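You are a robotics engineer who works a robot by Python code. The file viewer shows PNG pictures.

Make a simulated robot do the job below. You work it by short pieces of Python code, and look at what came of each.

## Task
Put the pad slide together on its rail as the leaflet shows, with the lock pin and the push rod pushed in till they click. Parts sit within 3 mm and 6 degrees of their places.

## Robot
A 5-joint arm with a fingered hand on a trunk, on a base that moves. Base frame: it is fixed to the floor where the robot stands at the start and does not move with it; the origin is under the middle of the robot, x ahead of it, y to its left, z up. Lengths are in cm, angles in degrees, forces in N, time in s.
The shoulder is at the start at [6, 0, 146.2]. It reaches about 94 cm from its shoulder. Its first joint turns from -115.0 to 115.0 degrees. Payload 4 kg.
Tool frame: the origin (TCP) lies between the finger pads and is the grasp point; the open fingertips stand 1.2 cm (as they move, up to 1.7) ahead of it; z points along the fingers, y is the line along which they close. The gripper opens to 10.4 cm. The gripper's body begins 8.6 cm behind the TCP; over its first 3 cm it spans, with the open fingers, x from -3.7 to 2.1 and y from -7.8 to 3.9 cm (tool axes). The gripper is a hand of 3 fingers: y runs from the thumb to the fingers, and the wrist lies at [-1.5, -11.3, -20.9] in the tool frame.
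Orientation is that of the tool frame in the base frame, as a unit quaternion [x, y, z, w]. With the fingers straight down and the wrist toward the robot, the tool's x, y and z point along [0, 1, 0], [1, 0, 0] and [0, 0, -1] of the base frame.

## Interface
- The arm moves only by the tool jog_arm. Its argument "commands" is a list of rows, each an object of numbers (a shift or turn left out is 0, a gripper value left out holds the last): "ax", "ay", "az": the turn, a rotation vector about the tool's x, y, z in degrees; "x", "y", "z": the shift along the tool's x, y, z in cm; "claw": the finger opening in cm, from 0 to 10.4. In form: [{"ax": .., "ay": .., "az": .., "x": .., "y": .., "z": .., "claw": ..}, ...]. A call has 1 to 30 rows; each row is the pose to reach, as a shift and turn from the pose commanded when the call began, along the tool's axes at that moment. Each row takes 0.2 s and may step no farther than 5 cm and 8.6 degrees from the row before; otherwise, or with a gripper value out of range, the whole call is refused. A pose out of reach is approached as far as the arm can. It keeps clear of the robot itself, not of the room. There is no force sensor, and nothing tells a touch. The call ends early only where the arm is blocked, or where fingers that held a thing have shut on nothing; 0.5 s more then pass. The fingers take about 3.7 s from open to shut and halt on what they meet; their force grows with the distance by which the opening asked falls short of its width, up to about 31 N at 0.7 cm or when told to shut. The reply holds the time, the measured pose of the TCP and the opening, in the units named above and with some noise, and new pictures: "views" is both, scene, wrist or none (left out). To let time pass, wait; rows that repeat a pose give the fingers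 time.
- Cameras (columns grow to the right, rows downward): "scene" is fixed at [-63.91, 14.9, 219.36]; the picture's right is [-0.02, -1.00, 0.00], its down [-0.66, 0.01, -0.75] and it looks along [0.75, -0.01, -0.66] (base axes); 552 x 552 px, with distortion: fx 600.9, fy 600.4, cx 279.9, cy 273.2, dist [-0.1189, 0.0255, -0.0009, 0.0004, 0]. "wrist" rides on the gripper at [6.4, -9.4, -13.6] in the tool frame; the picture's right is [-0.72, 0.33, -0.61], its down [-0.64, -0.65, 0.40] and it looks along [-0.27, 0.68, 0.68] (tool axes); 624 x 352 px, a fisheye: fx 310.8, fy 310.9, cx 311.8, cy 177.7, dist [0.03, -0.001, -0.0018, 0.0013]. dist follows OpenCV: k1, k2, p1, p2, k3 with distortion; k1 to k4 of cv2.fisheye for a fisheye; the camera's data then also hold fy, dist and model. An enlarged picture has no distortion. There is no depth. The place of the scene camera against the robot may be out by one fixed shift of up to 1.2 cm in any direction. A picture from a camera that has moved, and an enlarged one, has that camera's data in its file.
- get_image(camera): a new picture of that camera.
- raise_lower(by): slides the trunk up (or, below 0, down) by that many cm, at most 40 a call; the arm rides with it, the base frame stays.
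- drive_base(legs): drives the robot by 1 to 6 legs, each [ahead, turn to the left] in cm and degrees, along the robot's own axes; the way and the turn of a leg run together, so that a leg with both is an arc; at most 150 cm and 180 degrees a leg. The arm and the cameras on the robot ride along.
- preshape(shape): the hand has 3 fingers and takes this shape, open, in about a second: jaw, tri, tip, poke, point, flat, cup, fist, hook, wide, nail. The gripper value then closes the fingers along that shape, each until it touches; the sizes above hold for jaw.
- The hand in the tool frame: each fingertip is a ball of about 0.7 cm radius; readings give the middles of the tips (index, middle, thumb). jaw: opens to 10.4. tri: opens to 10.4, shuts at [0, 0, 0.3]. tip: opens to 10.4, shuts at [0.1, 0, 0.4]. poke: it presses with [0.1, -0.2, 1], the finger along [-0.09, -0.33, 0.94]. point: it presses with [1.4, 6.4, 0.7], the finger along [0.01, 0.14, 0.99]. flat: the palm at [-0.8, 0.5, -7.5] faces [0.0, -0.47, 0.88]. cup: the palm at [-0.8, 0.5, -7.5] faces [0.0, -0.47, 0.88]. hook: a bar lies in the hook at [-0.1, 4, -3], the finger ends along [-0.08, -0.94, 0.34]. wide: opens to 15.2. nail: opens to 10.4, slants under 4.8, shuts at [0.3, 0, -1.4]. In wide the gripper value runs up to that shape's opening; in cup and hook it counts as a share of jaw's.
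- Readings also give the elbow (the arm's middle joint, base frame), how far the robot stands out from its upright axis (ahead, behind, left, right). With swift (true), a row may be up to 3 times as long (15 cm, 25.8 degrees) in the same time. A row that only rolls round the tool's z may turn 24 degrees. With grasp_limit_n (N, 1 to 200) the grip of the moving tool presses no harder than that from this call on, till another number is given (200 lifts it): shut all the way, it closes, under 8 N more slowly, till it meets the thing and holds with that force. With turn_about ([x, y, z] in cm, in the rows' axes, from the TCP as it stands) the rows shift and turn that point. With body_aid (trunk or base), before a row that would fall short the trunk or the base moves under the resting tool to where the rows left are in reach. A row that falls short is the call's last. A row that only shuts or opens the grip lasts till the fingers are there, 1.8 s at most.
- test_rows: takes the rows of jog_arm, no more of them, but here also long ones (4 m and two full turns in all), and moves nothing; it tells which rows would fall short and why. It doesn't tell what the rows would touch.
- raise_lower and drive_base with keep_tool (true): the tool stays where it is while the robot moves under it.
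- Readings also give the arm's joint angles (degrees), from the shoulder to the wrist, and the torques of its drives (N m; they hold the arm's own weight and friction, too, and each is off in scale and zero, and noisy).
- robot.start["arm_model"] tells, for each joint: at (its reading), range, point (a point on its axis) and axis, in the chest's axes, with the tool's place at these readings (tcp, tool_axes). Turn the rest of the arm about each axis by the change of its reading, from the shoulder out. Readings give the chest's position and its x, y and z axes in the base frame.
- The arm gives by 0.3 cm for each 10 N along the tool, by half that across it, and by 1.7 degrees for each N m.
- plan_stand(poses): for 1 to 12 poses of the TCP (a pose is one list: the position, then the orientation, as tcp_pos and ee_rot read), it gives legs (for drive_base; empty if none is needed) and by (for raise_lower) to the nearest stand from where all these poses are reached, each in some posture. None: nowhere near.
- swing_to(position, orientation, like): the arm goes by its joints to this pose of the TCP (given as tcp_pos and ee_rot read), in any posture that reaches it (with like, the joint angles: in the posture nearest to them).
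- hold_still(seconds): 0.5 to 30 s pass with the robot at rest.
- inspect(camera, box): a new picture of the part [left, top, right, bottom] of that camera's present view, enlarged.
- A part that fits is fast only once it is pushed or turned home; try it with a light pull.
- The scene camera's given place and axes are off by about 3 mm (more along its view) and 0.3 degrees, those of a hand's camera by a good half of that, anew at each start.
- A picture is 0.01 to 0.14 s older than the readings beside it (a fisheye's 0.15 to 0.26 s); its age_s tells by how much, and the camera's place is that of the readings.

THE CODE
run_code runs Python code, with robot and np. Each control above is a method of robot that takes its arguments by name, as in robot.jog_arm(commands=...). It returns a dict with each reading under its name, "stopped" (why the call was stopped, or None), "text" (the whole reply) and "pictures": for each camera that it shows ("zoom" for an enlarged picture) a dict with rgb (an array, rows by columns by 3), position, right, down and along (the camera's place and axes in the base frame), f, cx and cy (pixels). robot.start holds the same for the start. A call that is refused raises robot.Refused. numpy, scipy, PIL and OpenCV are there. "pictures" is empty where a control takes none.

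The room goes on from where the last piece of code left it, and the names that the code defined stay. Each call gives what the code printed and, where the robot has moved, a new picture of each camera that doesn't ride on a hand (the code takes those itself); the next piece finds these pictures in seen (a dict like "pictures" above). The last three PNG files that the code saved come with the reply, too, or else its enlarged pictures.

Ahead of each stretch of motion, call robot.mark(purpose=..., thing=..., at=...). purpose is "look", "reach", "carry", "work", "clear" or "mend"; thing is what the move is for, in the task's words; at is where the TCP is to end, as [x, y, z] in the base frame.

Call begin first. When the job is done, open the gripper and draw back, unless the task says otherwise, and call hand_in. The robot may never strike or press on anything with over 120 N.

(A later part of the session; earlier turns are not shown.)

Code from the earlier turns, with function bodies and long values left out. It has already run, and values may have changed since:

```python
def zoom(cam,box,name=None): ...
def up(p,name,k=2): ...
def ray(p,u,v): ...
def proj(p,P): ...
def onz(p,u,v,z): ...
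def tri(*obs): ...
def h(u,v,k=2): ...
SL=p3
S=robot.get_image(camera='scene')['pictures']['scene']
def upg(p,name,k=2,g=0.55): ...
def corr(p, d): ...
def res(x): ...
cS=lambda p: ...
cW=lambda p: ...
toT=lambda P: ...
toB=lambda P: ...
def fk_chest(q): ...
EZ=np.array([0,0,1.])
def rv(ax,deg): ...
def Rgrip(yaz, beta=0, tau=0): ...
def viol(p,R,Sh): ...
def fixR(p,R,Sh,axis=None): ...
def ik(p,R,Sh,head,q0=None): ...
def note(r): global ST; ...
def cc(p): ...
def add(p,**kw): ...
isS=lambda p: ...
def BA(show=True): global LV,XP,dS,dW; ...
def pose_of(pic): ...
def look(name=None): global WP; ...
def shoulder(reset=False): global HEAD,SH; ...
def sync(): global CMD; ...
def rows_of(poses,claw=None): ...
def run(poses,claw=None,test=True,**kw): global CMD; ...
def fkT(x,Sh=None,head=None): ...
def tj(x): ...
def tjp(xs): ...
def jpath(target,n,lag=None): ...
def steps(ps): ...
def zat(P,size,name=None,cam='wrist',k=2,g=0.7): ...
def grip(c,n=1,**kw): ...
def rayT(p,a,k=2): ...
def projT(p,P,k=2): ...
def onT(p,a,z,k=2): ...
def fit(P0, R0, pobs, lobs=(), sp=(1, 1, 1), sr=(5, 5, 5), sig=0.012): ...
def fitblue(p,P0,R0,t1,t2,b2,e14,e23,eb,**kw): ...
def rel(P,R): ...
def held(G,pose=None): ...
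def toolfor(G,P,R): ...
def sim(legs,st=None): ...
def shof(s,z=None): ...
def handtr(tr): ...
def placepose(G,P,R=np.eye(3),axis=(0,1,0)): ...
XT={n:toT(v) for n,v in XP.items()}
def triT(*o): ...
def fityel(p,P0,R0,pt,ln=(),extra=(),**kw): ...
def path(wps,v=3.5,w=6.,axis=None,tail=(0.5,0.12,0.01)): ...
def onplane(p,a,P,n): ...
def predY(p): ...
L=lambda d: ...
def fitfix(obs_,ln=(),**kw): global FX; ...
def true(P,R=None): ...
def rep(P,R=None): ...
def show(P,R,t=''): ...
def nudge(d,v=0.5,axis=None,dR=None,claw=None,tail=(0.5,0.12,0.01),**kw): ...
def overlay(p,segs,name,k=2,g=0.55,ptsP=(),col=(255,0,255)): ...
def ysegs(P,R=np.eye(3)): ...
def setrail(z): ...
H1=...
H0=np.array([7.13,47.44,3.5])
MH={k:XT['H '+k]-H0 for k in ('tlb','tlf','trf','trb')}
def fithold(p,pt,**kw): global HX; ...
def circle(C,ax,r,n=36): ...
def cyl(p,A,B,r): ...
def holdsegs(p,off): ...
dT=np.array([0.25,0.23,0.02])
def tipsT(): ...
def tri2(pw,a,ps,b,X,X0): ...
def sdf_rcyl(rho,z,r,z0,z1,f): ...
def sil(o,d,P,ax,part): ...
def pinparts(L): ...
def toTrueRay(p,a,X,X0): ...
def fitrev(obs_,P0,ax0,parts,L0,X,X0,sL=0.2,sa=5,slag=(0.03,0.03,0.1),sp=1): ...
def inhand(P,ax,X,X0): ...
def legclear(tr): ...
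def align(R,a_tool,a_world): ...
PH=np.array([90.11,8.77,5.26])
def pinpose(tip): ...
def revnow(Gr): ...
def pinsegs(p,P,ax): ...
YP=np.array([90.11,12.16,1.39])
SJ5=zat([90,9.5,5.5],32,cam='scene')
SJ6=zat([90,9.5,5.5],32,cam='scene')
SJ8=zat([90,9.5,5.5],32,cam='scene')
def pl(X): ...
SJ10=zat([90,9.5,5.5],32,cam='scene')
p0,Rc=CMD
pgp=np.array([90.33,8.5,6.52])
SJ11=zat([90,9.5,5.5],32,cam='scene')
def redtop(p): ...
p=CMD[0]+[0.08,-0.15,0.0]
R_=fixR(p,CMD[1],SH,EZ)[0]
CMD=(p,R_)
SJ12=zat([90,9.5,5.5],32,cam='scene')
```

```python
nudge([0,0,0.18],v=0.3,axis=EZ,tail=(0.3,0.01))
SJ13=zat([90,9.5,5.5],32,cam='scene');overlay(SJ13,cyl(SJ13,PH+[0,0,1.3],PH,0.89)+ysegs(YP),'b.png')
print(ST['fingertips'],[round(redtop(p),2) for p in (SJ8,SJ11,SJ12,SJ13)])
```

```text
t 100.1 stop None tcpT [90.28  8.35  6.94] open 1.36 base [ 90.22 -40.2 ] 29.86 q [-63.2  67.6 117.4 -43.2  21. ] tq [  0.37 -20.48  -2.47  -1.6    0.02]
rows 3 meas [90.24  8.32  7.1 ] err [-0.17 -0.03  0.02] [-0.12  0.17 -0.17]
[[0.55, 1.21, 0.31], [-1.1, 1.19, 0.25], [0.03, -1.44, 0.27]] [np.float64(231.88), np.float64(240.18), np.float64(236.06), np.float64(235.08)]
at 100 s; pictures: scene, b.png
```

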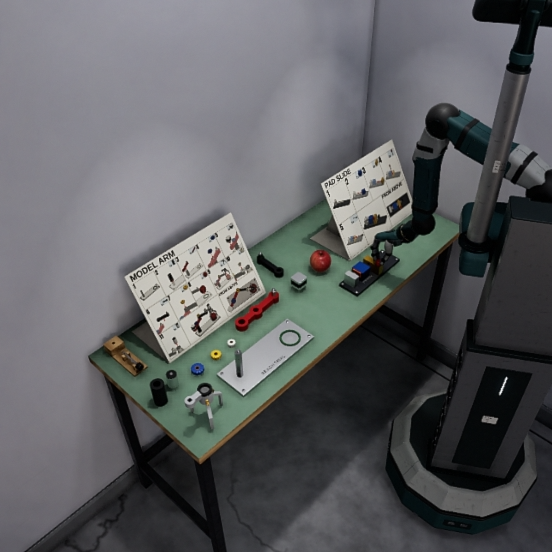

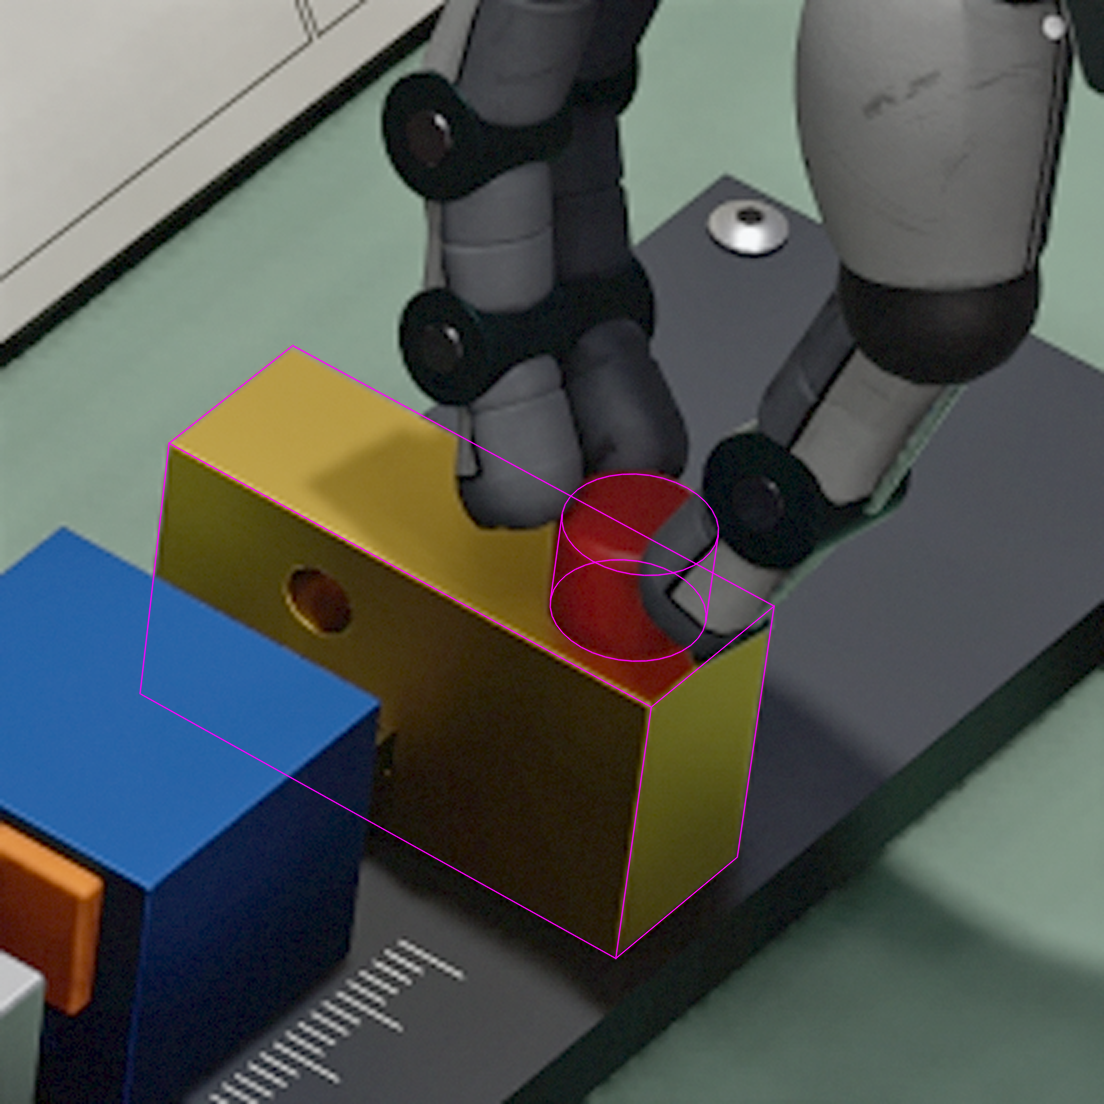

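```python
robot.mark(purpose='clear',thing='lock pin',at=toB(CMD[0]+[0,0,7]).round(1).tolist())
grip(3.4)
SJ14=zat([90,9.5,5.5],32,cam='scene');overlay(SJ14,cyl(SJ14,PH+[0,0,1.3],PH,0.89)+ysegs(YP),'b.png')
print([round(redtop(p),2) for p in (SJ8,SJ11,SJ12,SJ13,SJ14)])
HX1=fithold(H1,dict(tlb=(212,399),tlf=(436,584),trf=(695,444)),sp=(.5,.5,.15))
def onH(a,z):
    o,d=toTrueRay(H1,a,HX1,H0);return o+d*(z-o[2])/d[2]
print('post feet',[onH(a,0.84) for a in [(966,1068),(1018,1110),(675,832),(722,871)]])
for z in (2.8,3.0): print(z,[onH(a,z) for a in [(1003,983),(1056,1033),(1088,1003),(1074,922),(1131,968),(1157,945),(1106,898)]])
print('base',[onH(a,0.84) for a in [(416,724),(1026,1219)]])
```

```text
t 101.3 stop None tcpT [90.36  8.41  7.02] open 3.46 base [ 90.22 -40.2 ] 29.86 q [-63.2  67.4 117.5 -43.1  21. ] tq [ -0.88 -16.64  -1.62  -0.69  -0.06]
[90.16  8.5   7.14] [[0.56, 2.33, 0.43], [-1.08, 2.41, 0.25], [0.07, -2.46, 0.35]]
[np.float64(231.88), np.float64(240.18), np.float64(236.06), np.float64(235.08), np.float64(236.07)]
fit [ 7.49 47.46  3.62] rpy [ 0.47 -0.15 -0.06] maxres 1.3 sd [0.06 0.04 0.06 0.23 0.22 0.19]
 offset [0.36 0.02 0.12]
post feet [array([ 6.34, 36.69,  0.84]), array([ 6.37, 35.77,  0.84]), array([ 6.18, 41.96,  0.84]), array([ 6.19, 41.09,  0.84])]
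2.8 [array([ 6.3 , 36.73,  2.8 ]), array([ 6.23, 35.75,  2.8 ]), array([ 6.98, 35.78,  2.8 ]), array([ 7.93, 36.77,  2.8 ]), array([ 7.95, 35.76,  2.8 ]), array([ 8.59, 35.77,  2.8 ]), array([ 8.65, 36.75,  2.8 ])]
3.0 [array([ 6.13, 36.68,  3.  ]), array([ 6.06, 35.7 ,  3.  ]), array([ 6.81, 35.73,  3.  ]), array([ 7.75, 36.71,  3.  ]), array([ 7.77, 35.71,  3.  ]), array([ 8.4 , 35.72,  3.  ]), array([ 8.46, 36.69,  3.  ])]
base [array([ 4.71, 45.37,  0.84]), array([ 5.06, 34.57,  0.84])]
at 101 s; pictures: scene, b.png
```

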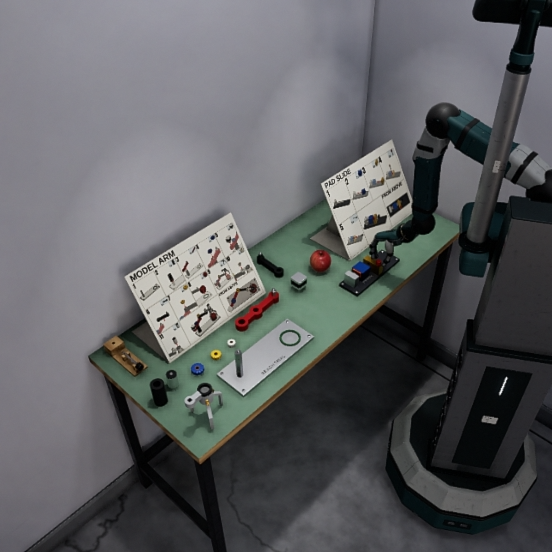

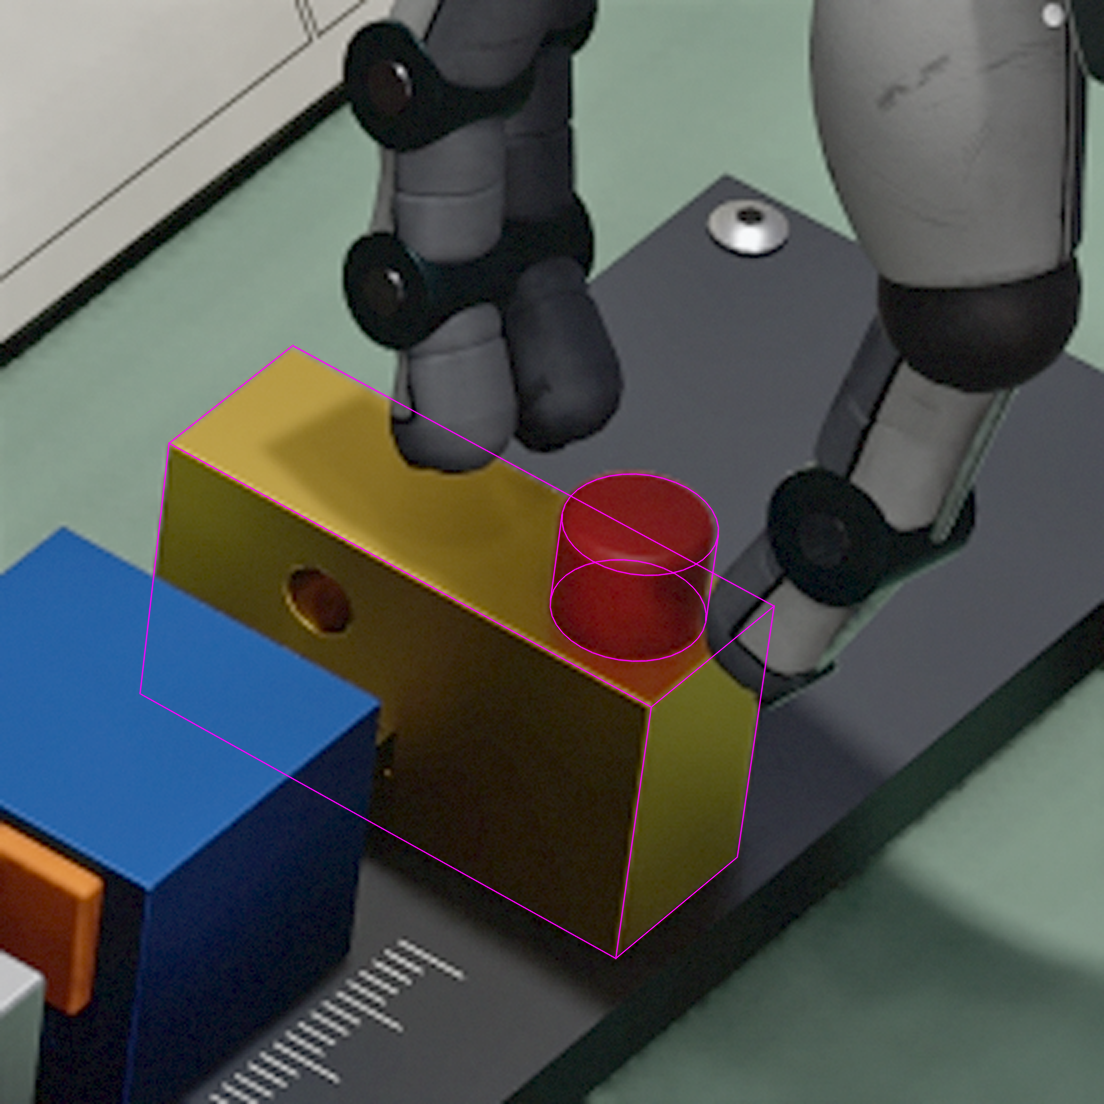

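```python
p0,Rc=CMD
az=HEAD+60
pc=np.array([SH[0]+46*np.cos(np.radians(az)),SH[1]+46*np.sin(np.radians(az)),14.])
Rcar,_=fixR(pc,Rgrip(az-23,3,28),SH)
ps=path([(p0+[0,0,2.5],Rc),(pc,Rcar)],v=2.5,w=6,tail=(0.5,0.1));print(ik(pc,Rcar,SH,HEAD))
run(ps)
legs=[[0,-29.5],[-87,0],[-46,-58],[-35,0],[0,38]]
tr=sim(legs);print(tr[19::20],shof(tr[-1]),legclear(tr));print(handtr(tr)[9::10])
KN=np.array([7.40,34.78,2.65])
robot.mark(purpose='reach',thing='push rod',at=toB(KN).round(1).tolist())
if legclear(tr)>40 and tr[-1][1]<13:
    note(robot.drive_base(legs=legs));sync();print(CMD[0],SH,viol(*CMD,SH))
    upg(WP,'b.png',2,.7)
    K1=zat([7.3,40,2],170,'a.png')
```

```text
(array([-56.67,  54.43, 106.6 ,   9.67,  21.22]), np.float64(0.002842089042124163))
t 103.4 stop None tcpT [95.38  9.   14.02] open 3.54 base [ 90.22 -40.2 ] 29.86 q [-56.8  54.4 106.5   9.7  21.3] tq [  0.16 -18.17  -3.67  -0.29  -0.04]
rows 8 meas [95.41  9.01 14.01] err [-0.12  0.22  0.01] [-0.06 -0.1  -0.03]
[[ 90.22 -40.2    0.36]
 [  3.22 -40.74   0.36]
 [-35.45 -19.62 -57.64]
 [-54.19   9.94 -57.64]
 [-54.19   9.94 -19.64]] [-48.54   7.93  53.29] 42.871073380808454
[[107.76   6.06]
 [118.96   0.07]
 [ 75.46  -0.2 ]
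 [ 31.96  -0.47]
 [ 25.81 -13.9 ]
 [ 13.93 -22.66]
 [  4.56  -7.88]
 [ -4.81   6.91]
 [ -6.51  23.15]
 [-13.4   37.95]]
t 115.9 stop None tcpT [-8.57 40.2  14.03] open 3.54 base [-51.09  14.68] -23.44 q [-56.7  54.4 106.7   9.4  21.2] tq [ -0.79 -18.12  -3.96  -0.26  -0.03]
[-8.53 40.32 14.03] [-45.47  12.5   53.31] -0.05852294321015692
at 116 s; pictures: scene, b.png, a.png
```

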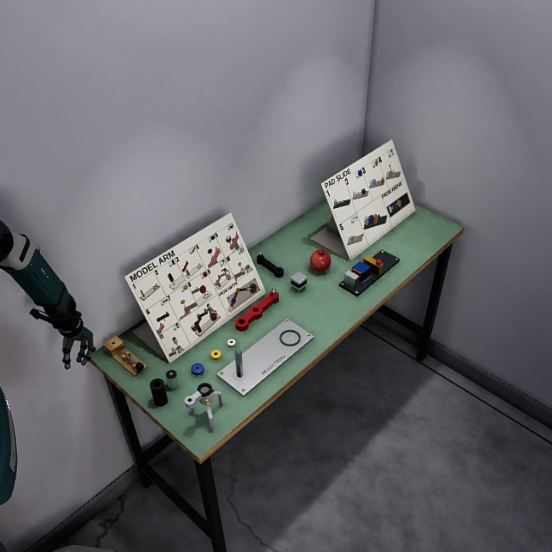

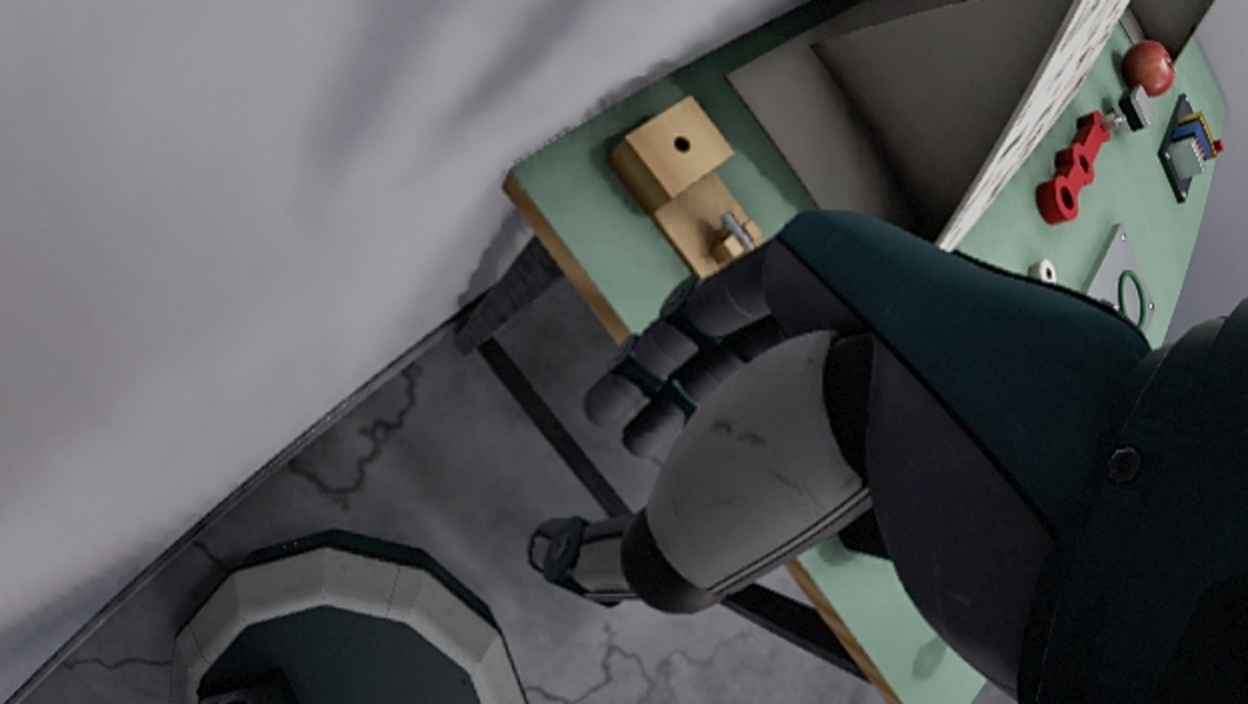

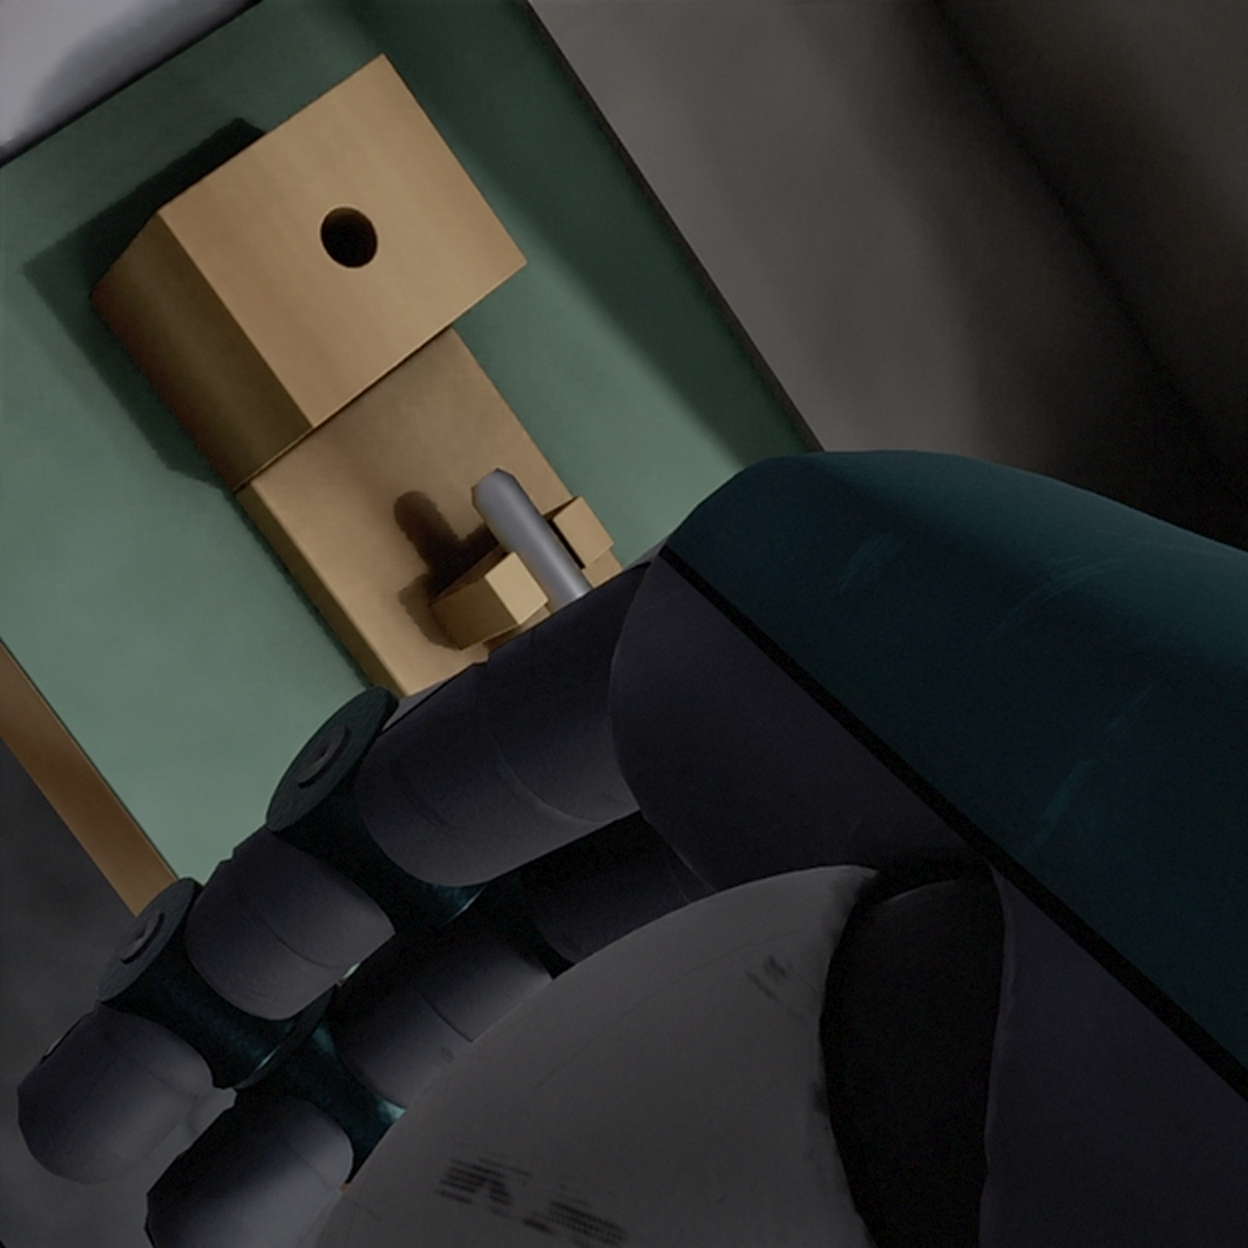

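```python
fithold(K1,dict(tlb=(160,210),tlf=(315,428),trb=(384,52),trf=(528,262),hole=(349,237)),sp=(.5,.5,.3))
def onHp(p,a,z,X=None):
    o,d=toTrueRay(p,a,HX if X is None else X,H0);return o+d*(z-o[2])/d[2]
print('leaflet foot',[onHp(K1,a,0.15) for a in [(517,0),(812,450)]],[onHp(H1,a,0.4,HX1) for a in [(695,303),(1247,757)]])
print('leaflet face edge',tri2(WP,(1073,2),S,(283,618),HX,H0),onT(SL,(507,503),0.4),tri2(WP,(940,243),SL,(445,383),HX,H0))
print('tip',onHp(K1,(485,477),2.65),onHp(K1,(574,600),2.65))
RD=np.array([-0.021,1,0]);RD/=np.linalg.norm(RD);yaz=1.2
def rodgrip(tau,p):
    R=Rgrip(yaz,5,tau);R,a=fixR(p,R,SH,R[:,1]);return R,5+a
for tau in (18,22,25):
    R,b=rodgrip(tau,KN);print(tau,round(b,1),ik(KN,R,SH,HEAD)[0],[(KN+R@(np.array(q)-[0.15,0,0.35])) for q in [(0,3.9,-8.6),(0,4.9,-6.8),(0,5.9,-3.5)]])
```

```text
fit [ 7.48 47.65  3.5 ] rpy [0.81 0.26 0.31] maxres 3.5 sd [0.05 0.01 0.07 0.23 0.23 0.12]
 offset [0.35 0.21 0.  ]
leaflet foot [array([15.23, 49.33,  0.15]), array([15.24, 39.47,  0.15])] [array([15.18, 49.81,  0.4 ]), array([15.2 , 37.78,  0.4 ])]
leaflet face edge (array([16.63, 43.11, 20.75]), np.float64(4.633211794609943)) [15.38 31.01  0.4 ] (array([15.34, 34.86,  7.52]), np.float64(0.01699122128643203))
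tip [ 7.25 43.18  2.65] [ 7.32 40.69  2.65]
18 8.1 [-43.55  78.17  78.1    3.45  22.7 ] [array([13.87, 33.51,  9.85]), array([14.26, 33.77,  7.85]), array([14.2 , 34.23,  4.43])]
22 6.4 [-43.58  79.3   73.76  10.95  22.13] [array([14.36, 33.77,  9.42]), array([14.62, 33.98,  7.39]), array([14.31, 34.34,  3.97])]
25 5.2 [-43.6   80.47  70.07  16.68  21.64] [array([14.71, 33.98,  9.07]), array([14.86, 34.14,  7.02]), array([14.37, 34.43,  3.62])]
at 116 s; pictures: none, as the robot has not moved
```

```python
Rr,br=rodgrip(23,KN);print(br)
kt=np.array([0.12,0.0,0.33])+dT
pr=KN+[0.3,0.1,0.1]-Rr@kt
robot.mark(purpose='reach',thing='push rod',at=toB(pr).round(1).tolist())
run(path([(pr+[-2.0,0.2,4.6],Rr),(pr+[-0.3,0,3.0],Rr)],v=2.4,w=5),claw=3.5)
def rodsegs(p,K,d): return cyl(p,K-0.775*d,K+0.775*d,1.1)+cyl(p,K+0.775*d,K+8.1*d,0.395)+circle(K+8.4*d,d,0.25)
K2=zat([7.5,39.5,2.6],230);overlay(K2,rodsegs(K2,KN+[0.3,0.1,0.1],RD),'a.png',ptsP=tipsT(),g=0.5)
SK2=zat([9,35,5],60,'b.png',cam='scene',g=0.5)
```

```text
6.0068543645869
t 118.5 stop None tcpT [ 7.31 34.55  6.12] open 3.61 base [-51.09  14.68] -23.44 q [-43.1  74.   78.1  13.2  21.8] tq [ -0.38 -21.69  -4.74  -0.45  -0.11]
rows 11 meas [ 7.12 34.54  6.19] err [-0.19  0.06  0.07] [-0.05  0.18 -0.01]
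at 119 s; pictures: scene, a.png, b.png
```

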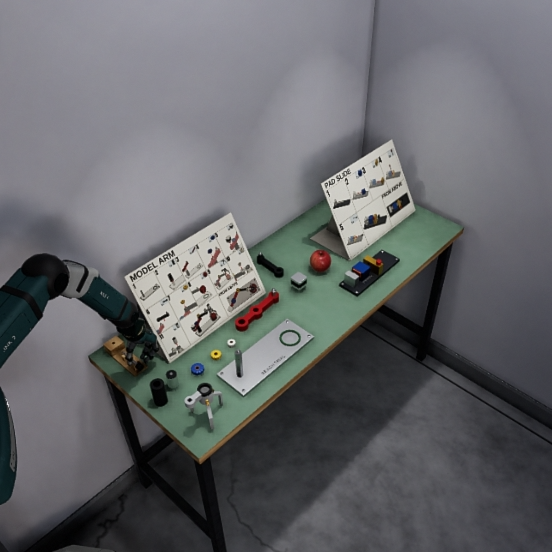

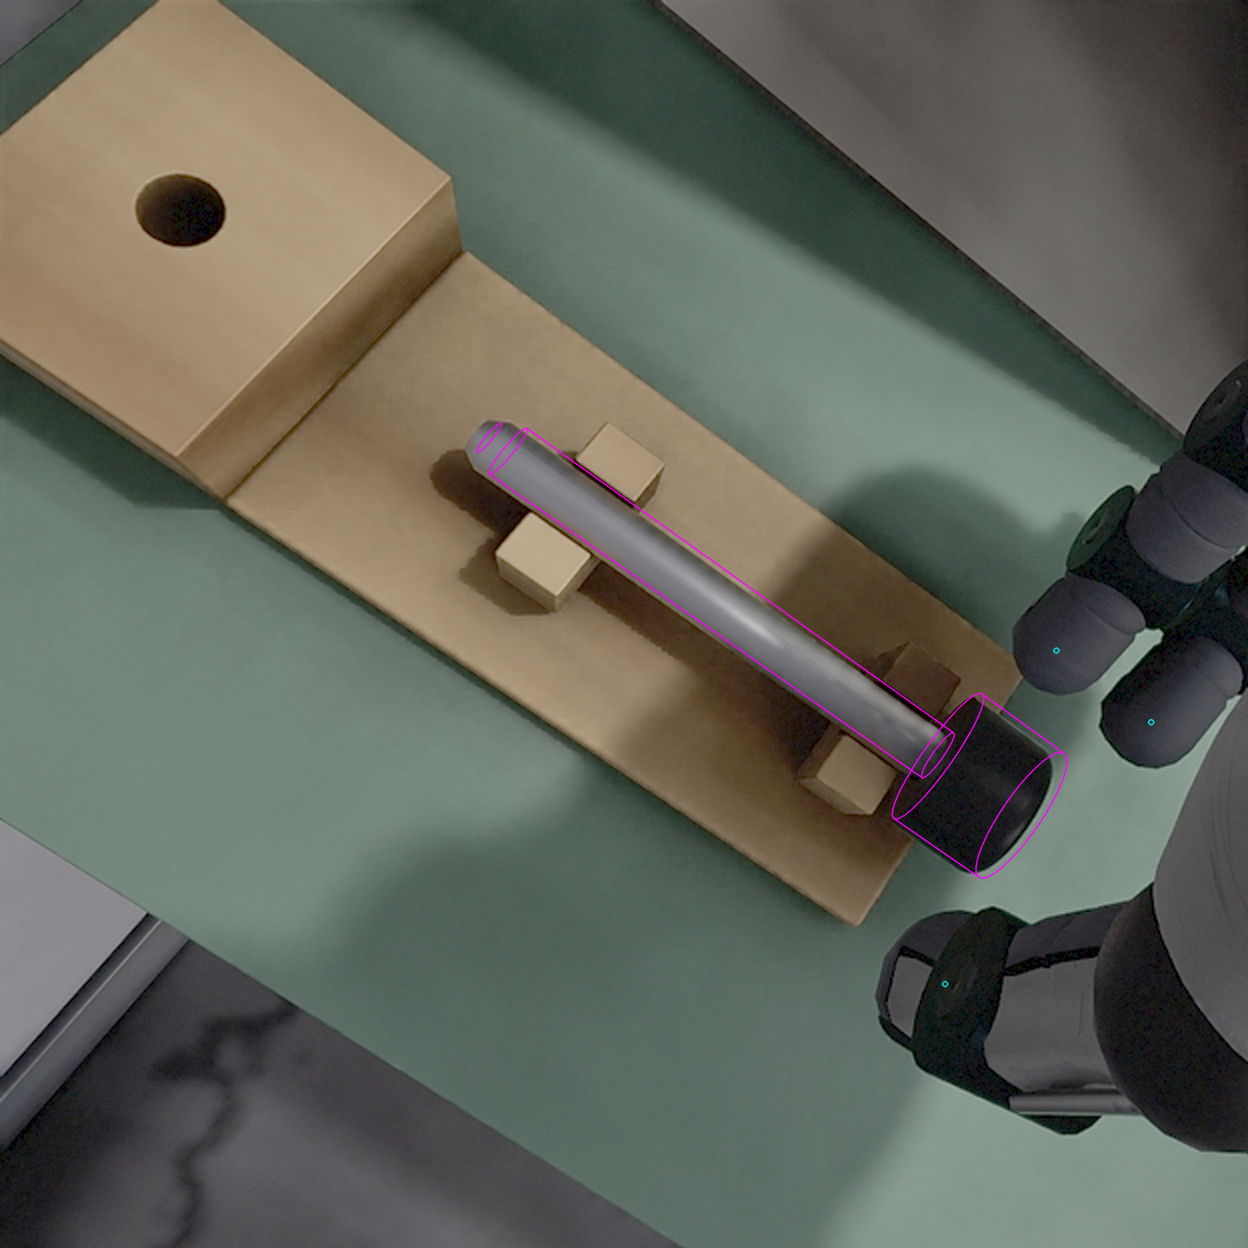

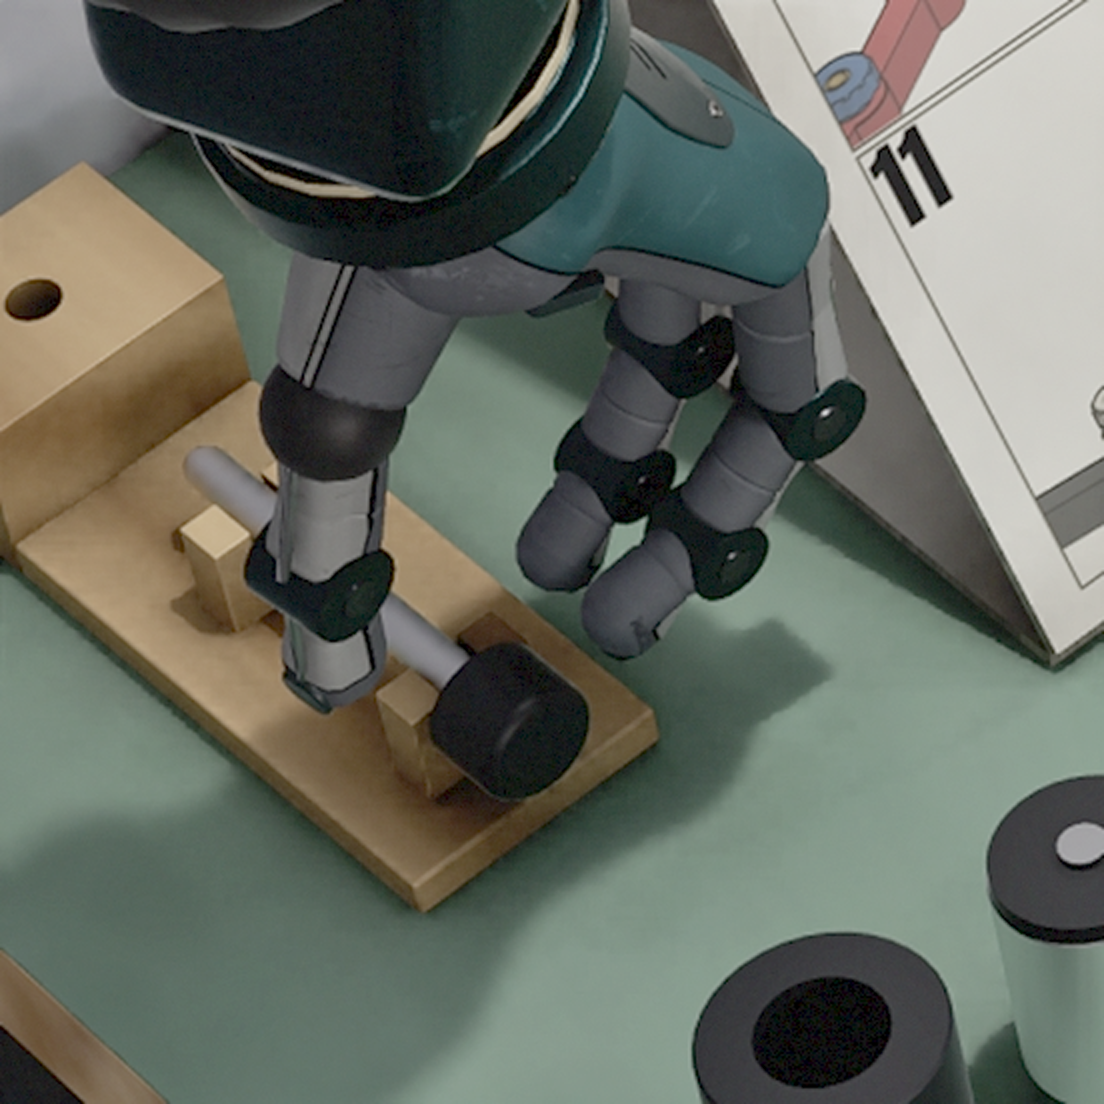

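```python
MH['fl']=onT(SK2,(418,880),0.84)-H0;MH['bl']=onT(SK2,(17,549),0.84)-H0;MH['br']=onT(SK2,(255,380),0.84)-H0;print(MH['fl']+H0,onT(SK2,(652,708),0.84),XT['H base fr top'])
fithold(K2,dict(tlf=(177,457),trf=(451,177),hole=(180,210),fl=(856,925),fr=(1022,675),bl=(229,499),br=(466,253)),sp=(.5,.5,.3))
def rodparts(L): # z from knob centre toward tip
    return dict(h=lambda r,z:np.where(z<0,sdf_rcyl(r,z,1.09,-0.775,0.775,0.25),sdf_rcyl(r,z,1.09,-0.775,0.775,0.08)),s=lambda r,z:np.maximum(sdf_rcyl(r,z,0.395,0,L,0.0),(r-0.395+(z-(L-0.27))*0.6)/1.166))
obsK=[(K2,'s',[(515,424),(570,461),(750,594),(880,690),(472,466),(535,511),(700,627),(840,727),(476,433)]),(K2,'h',[(1005,718),(1035,742),(1052,780),(1040,818),(1005,858),(972,871),(930,847),(900,824),(893,808),(975,697)]),
 (SK2,'h',[(500,644),(545,662),(580,700),(589,730),(560,783),(510,800),(465,768),(430,722),(450,672)]),(SK2,'s',[(225,453),(272,490),(190,480),(250,530),(390,596),(450,640),(390,655),(190,452)])]
Kp,Kd,LR=fitrev(obsK,KN,RD,rodparts,8.4,HX,H0,sL=0.2,slag=(.01,.01,.01),sa=1)
pm_,Rm_=pose_of(WP)
for i,(a,b) in enumerate([((1060,647),(561,546)),((1150,718),(626,613))]):
    m,e=tri2(K2,a,SK2,b,HX,H0);print(m,e,'dT',Rm_.T@(HX[1]@(m-H0)+HX[0]-pm_)-ST['fingertips'][i])
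```

```text
[ 5.02 34.64  0.84] [ 9.86 34.71  0.84] [ 9.83 34.73  0.84]
fit [ 7.39 47.62  3.58] rpy [ 0.05  0.16 -0.57] maxres 6.9 sd [0.01 0.01 0.03 0.18 0.17 0.06]
 offset [0.26 0.18 0.08]
P [ 7.49 34.72  2.67] ax [-0.027, 1.0, 0.003] L 8.5 tip [ 7.26 43.22  2.7 ] lag [-0.06  0.01 -0.01] res 6.2 sd [0.01 0.01 0.02 0.11 0.17 0.02]
[ 9.33 35.38  4.94] 0.029915275016414212 dT [ 0.28  0.17 -0.15]
[ 9.4  33.67  4.69] 0.14726651137620525 dT [0.28 0.27 0.02]
at 119 s; pictures: none, as the robot has not moved
```

```python
dT=np.array([0.27,0.22,-0.04])
KN=np.array([7.46,34.73,2.66]);RD=np.array([-0.024,1,0]);RD/=np.linalg.norm(RD)
kt=np.array([0.08,0.0,0.33])+dT
want=HX[1]@(KN-H0)+HX[0]-Rm_@kt;d=want-pm_;print(d)
p0,Rc=CMD
run(path([(p0+[d[0]*.85,d[1]*.85,d[2]*0.45],Rc),(p0+d,Rc)],v=1.0,axis='y'))
K3=zat([7.5,37.5,2.6],190);overlay(K3,rodsegs(K3,HX[1]@(KN-H0)+HX[0],HX[1]@RD),'a.png',ptsP=tipsT(),g=0.45)
SK3=zat([8.5,35,4],48,'b.png',cam='scene',g=0.45)
```

```text
[ 0.37 -0.01 -3.15]
t 120.0 stop None tcpT [ 7.73 34.32  2.9 ] open 3.61 base [-51.09  14.68] -23.44 q [-42.8  79.2  72.9  13.1  21.4] tq [ -0.05 -20.84  -5.09  -0.3   -0.11]
rows 6 meas [ 7.63 34.37  2.97] err [-0.06 -0.1  -0.  ] [-0.13  0.14 -0.11]
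at 120 s; pictures: scene, a.png, b.png
```

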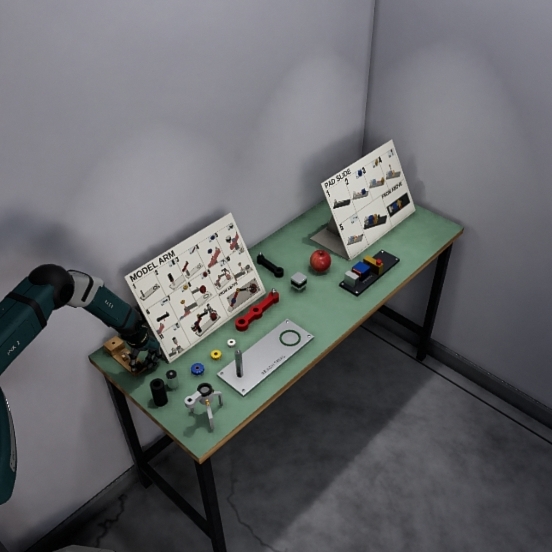

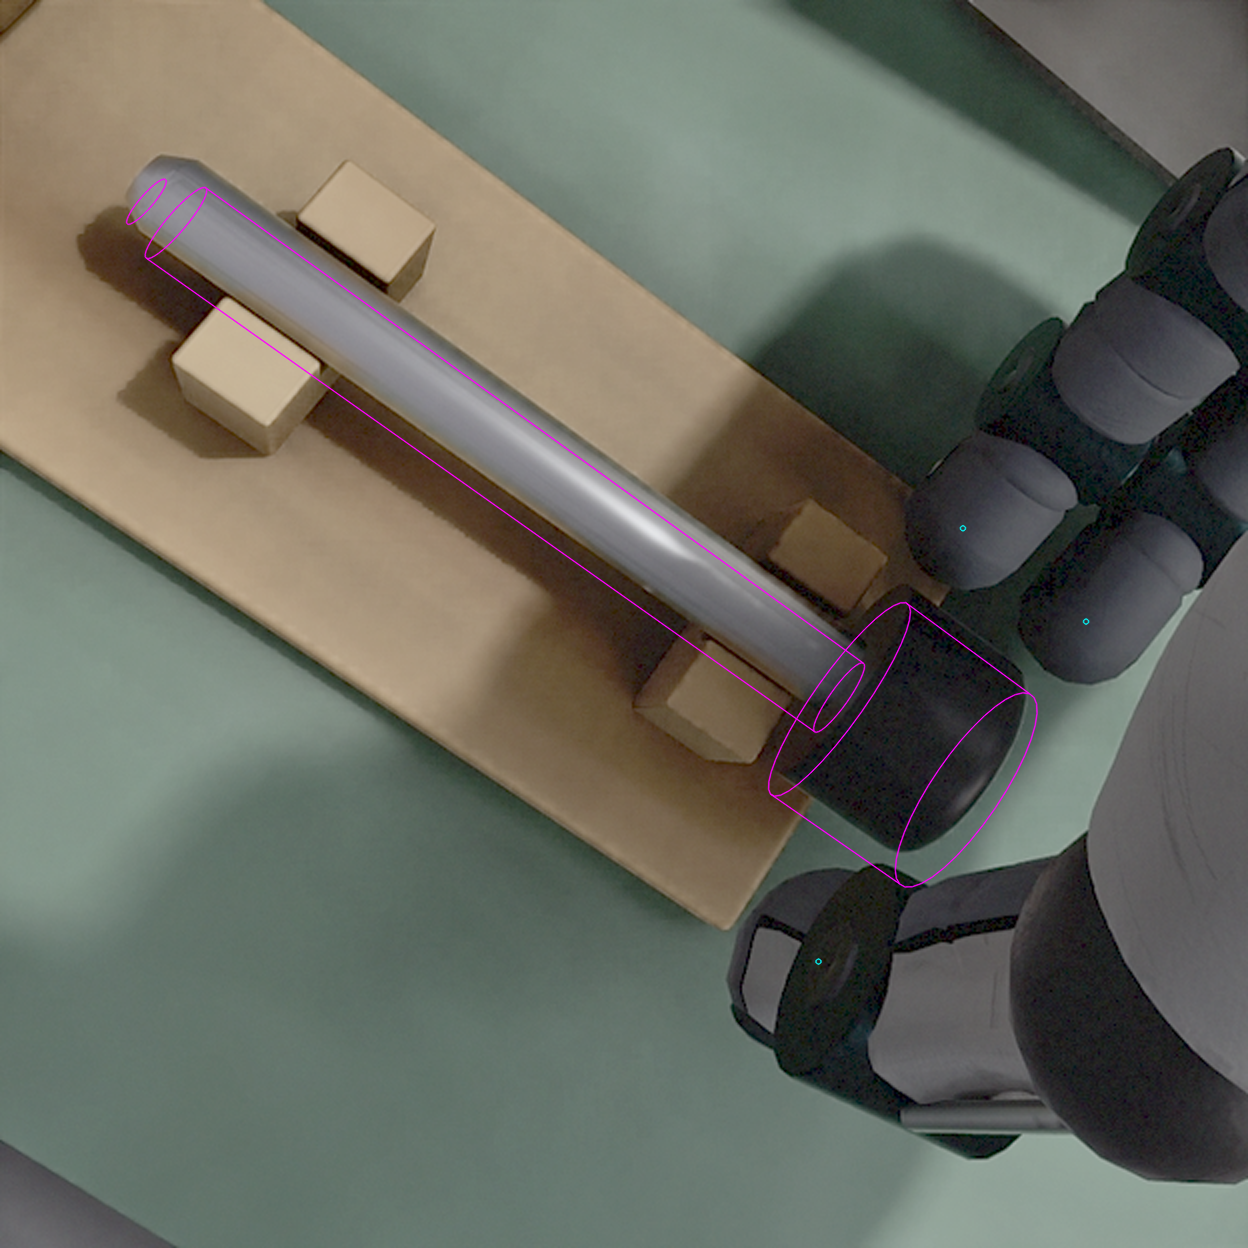

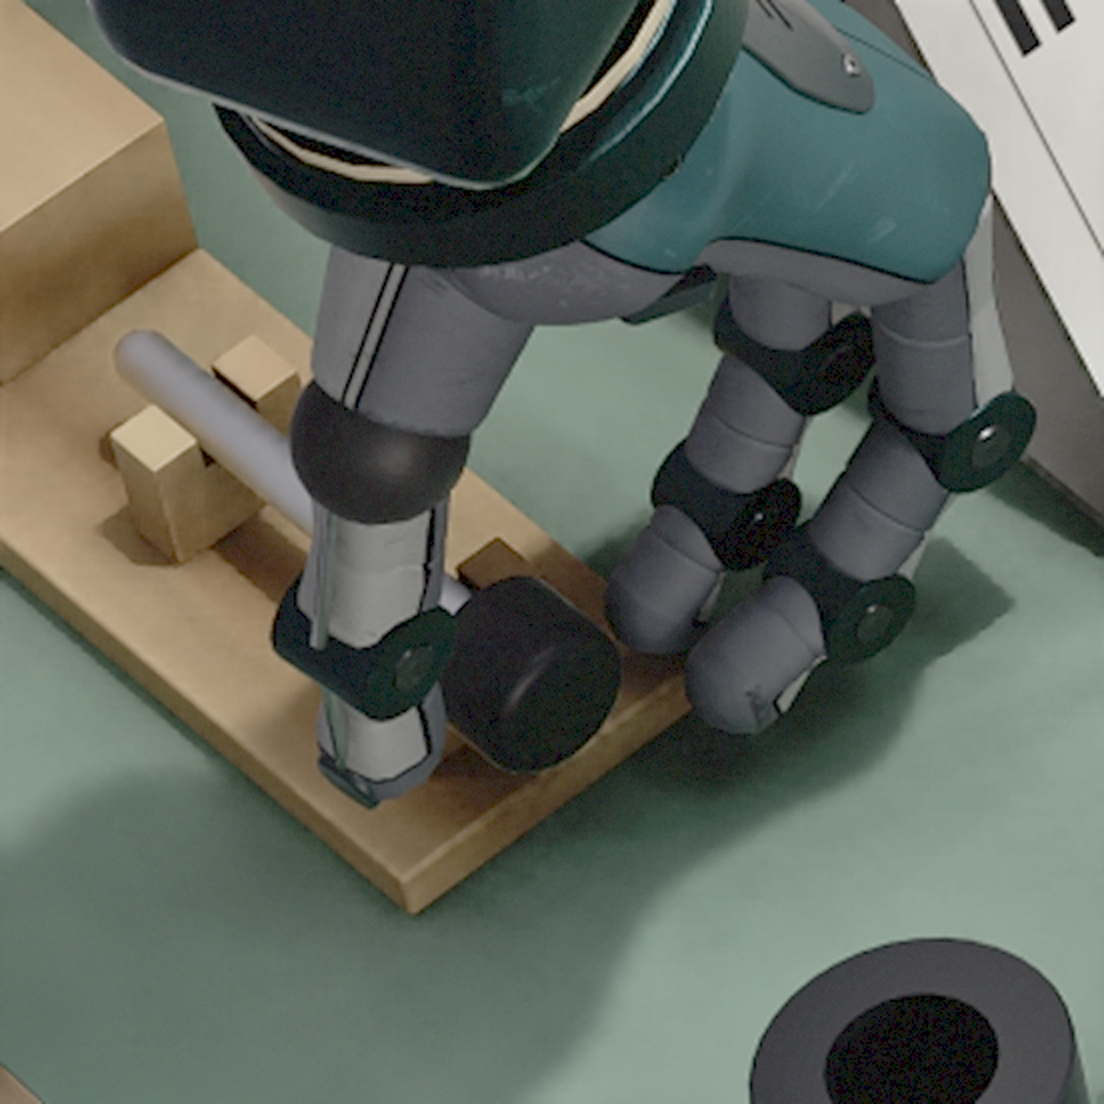

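```python
import inspect as _i
look('w.png')
K4=zat(KN,130,'k4.png')
print(tipsT(),ST['fingertips'],KN,kt)
S=robot.get_image(camera='scene')['pictures']['scene']; upg(S,'s.png',2,0.7)
```

```text
[[ 9.97 35.36  1.65]
 [10.   33.64  1.61]
 [ 5.45 34.7   3.6 ]] [[0.65, 2.47, 0.42], [-1.07, 2.49, 0.29], [0.07, -2.46, 0.35]] [ 7.46 34.73  2.66] [0.35 0.22 0.29]
at 120 s; pictures: w.png, k4.png, s.png
```

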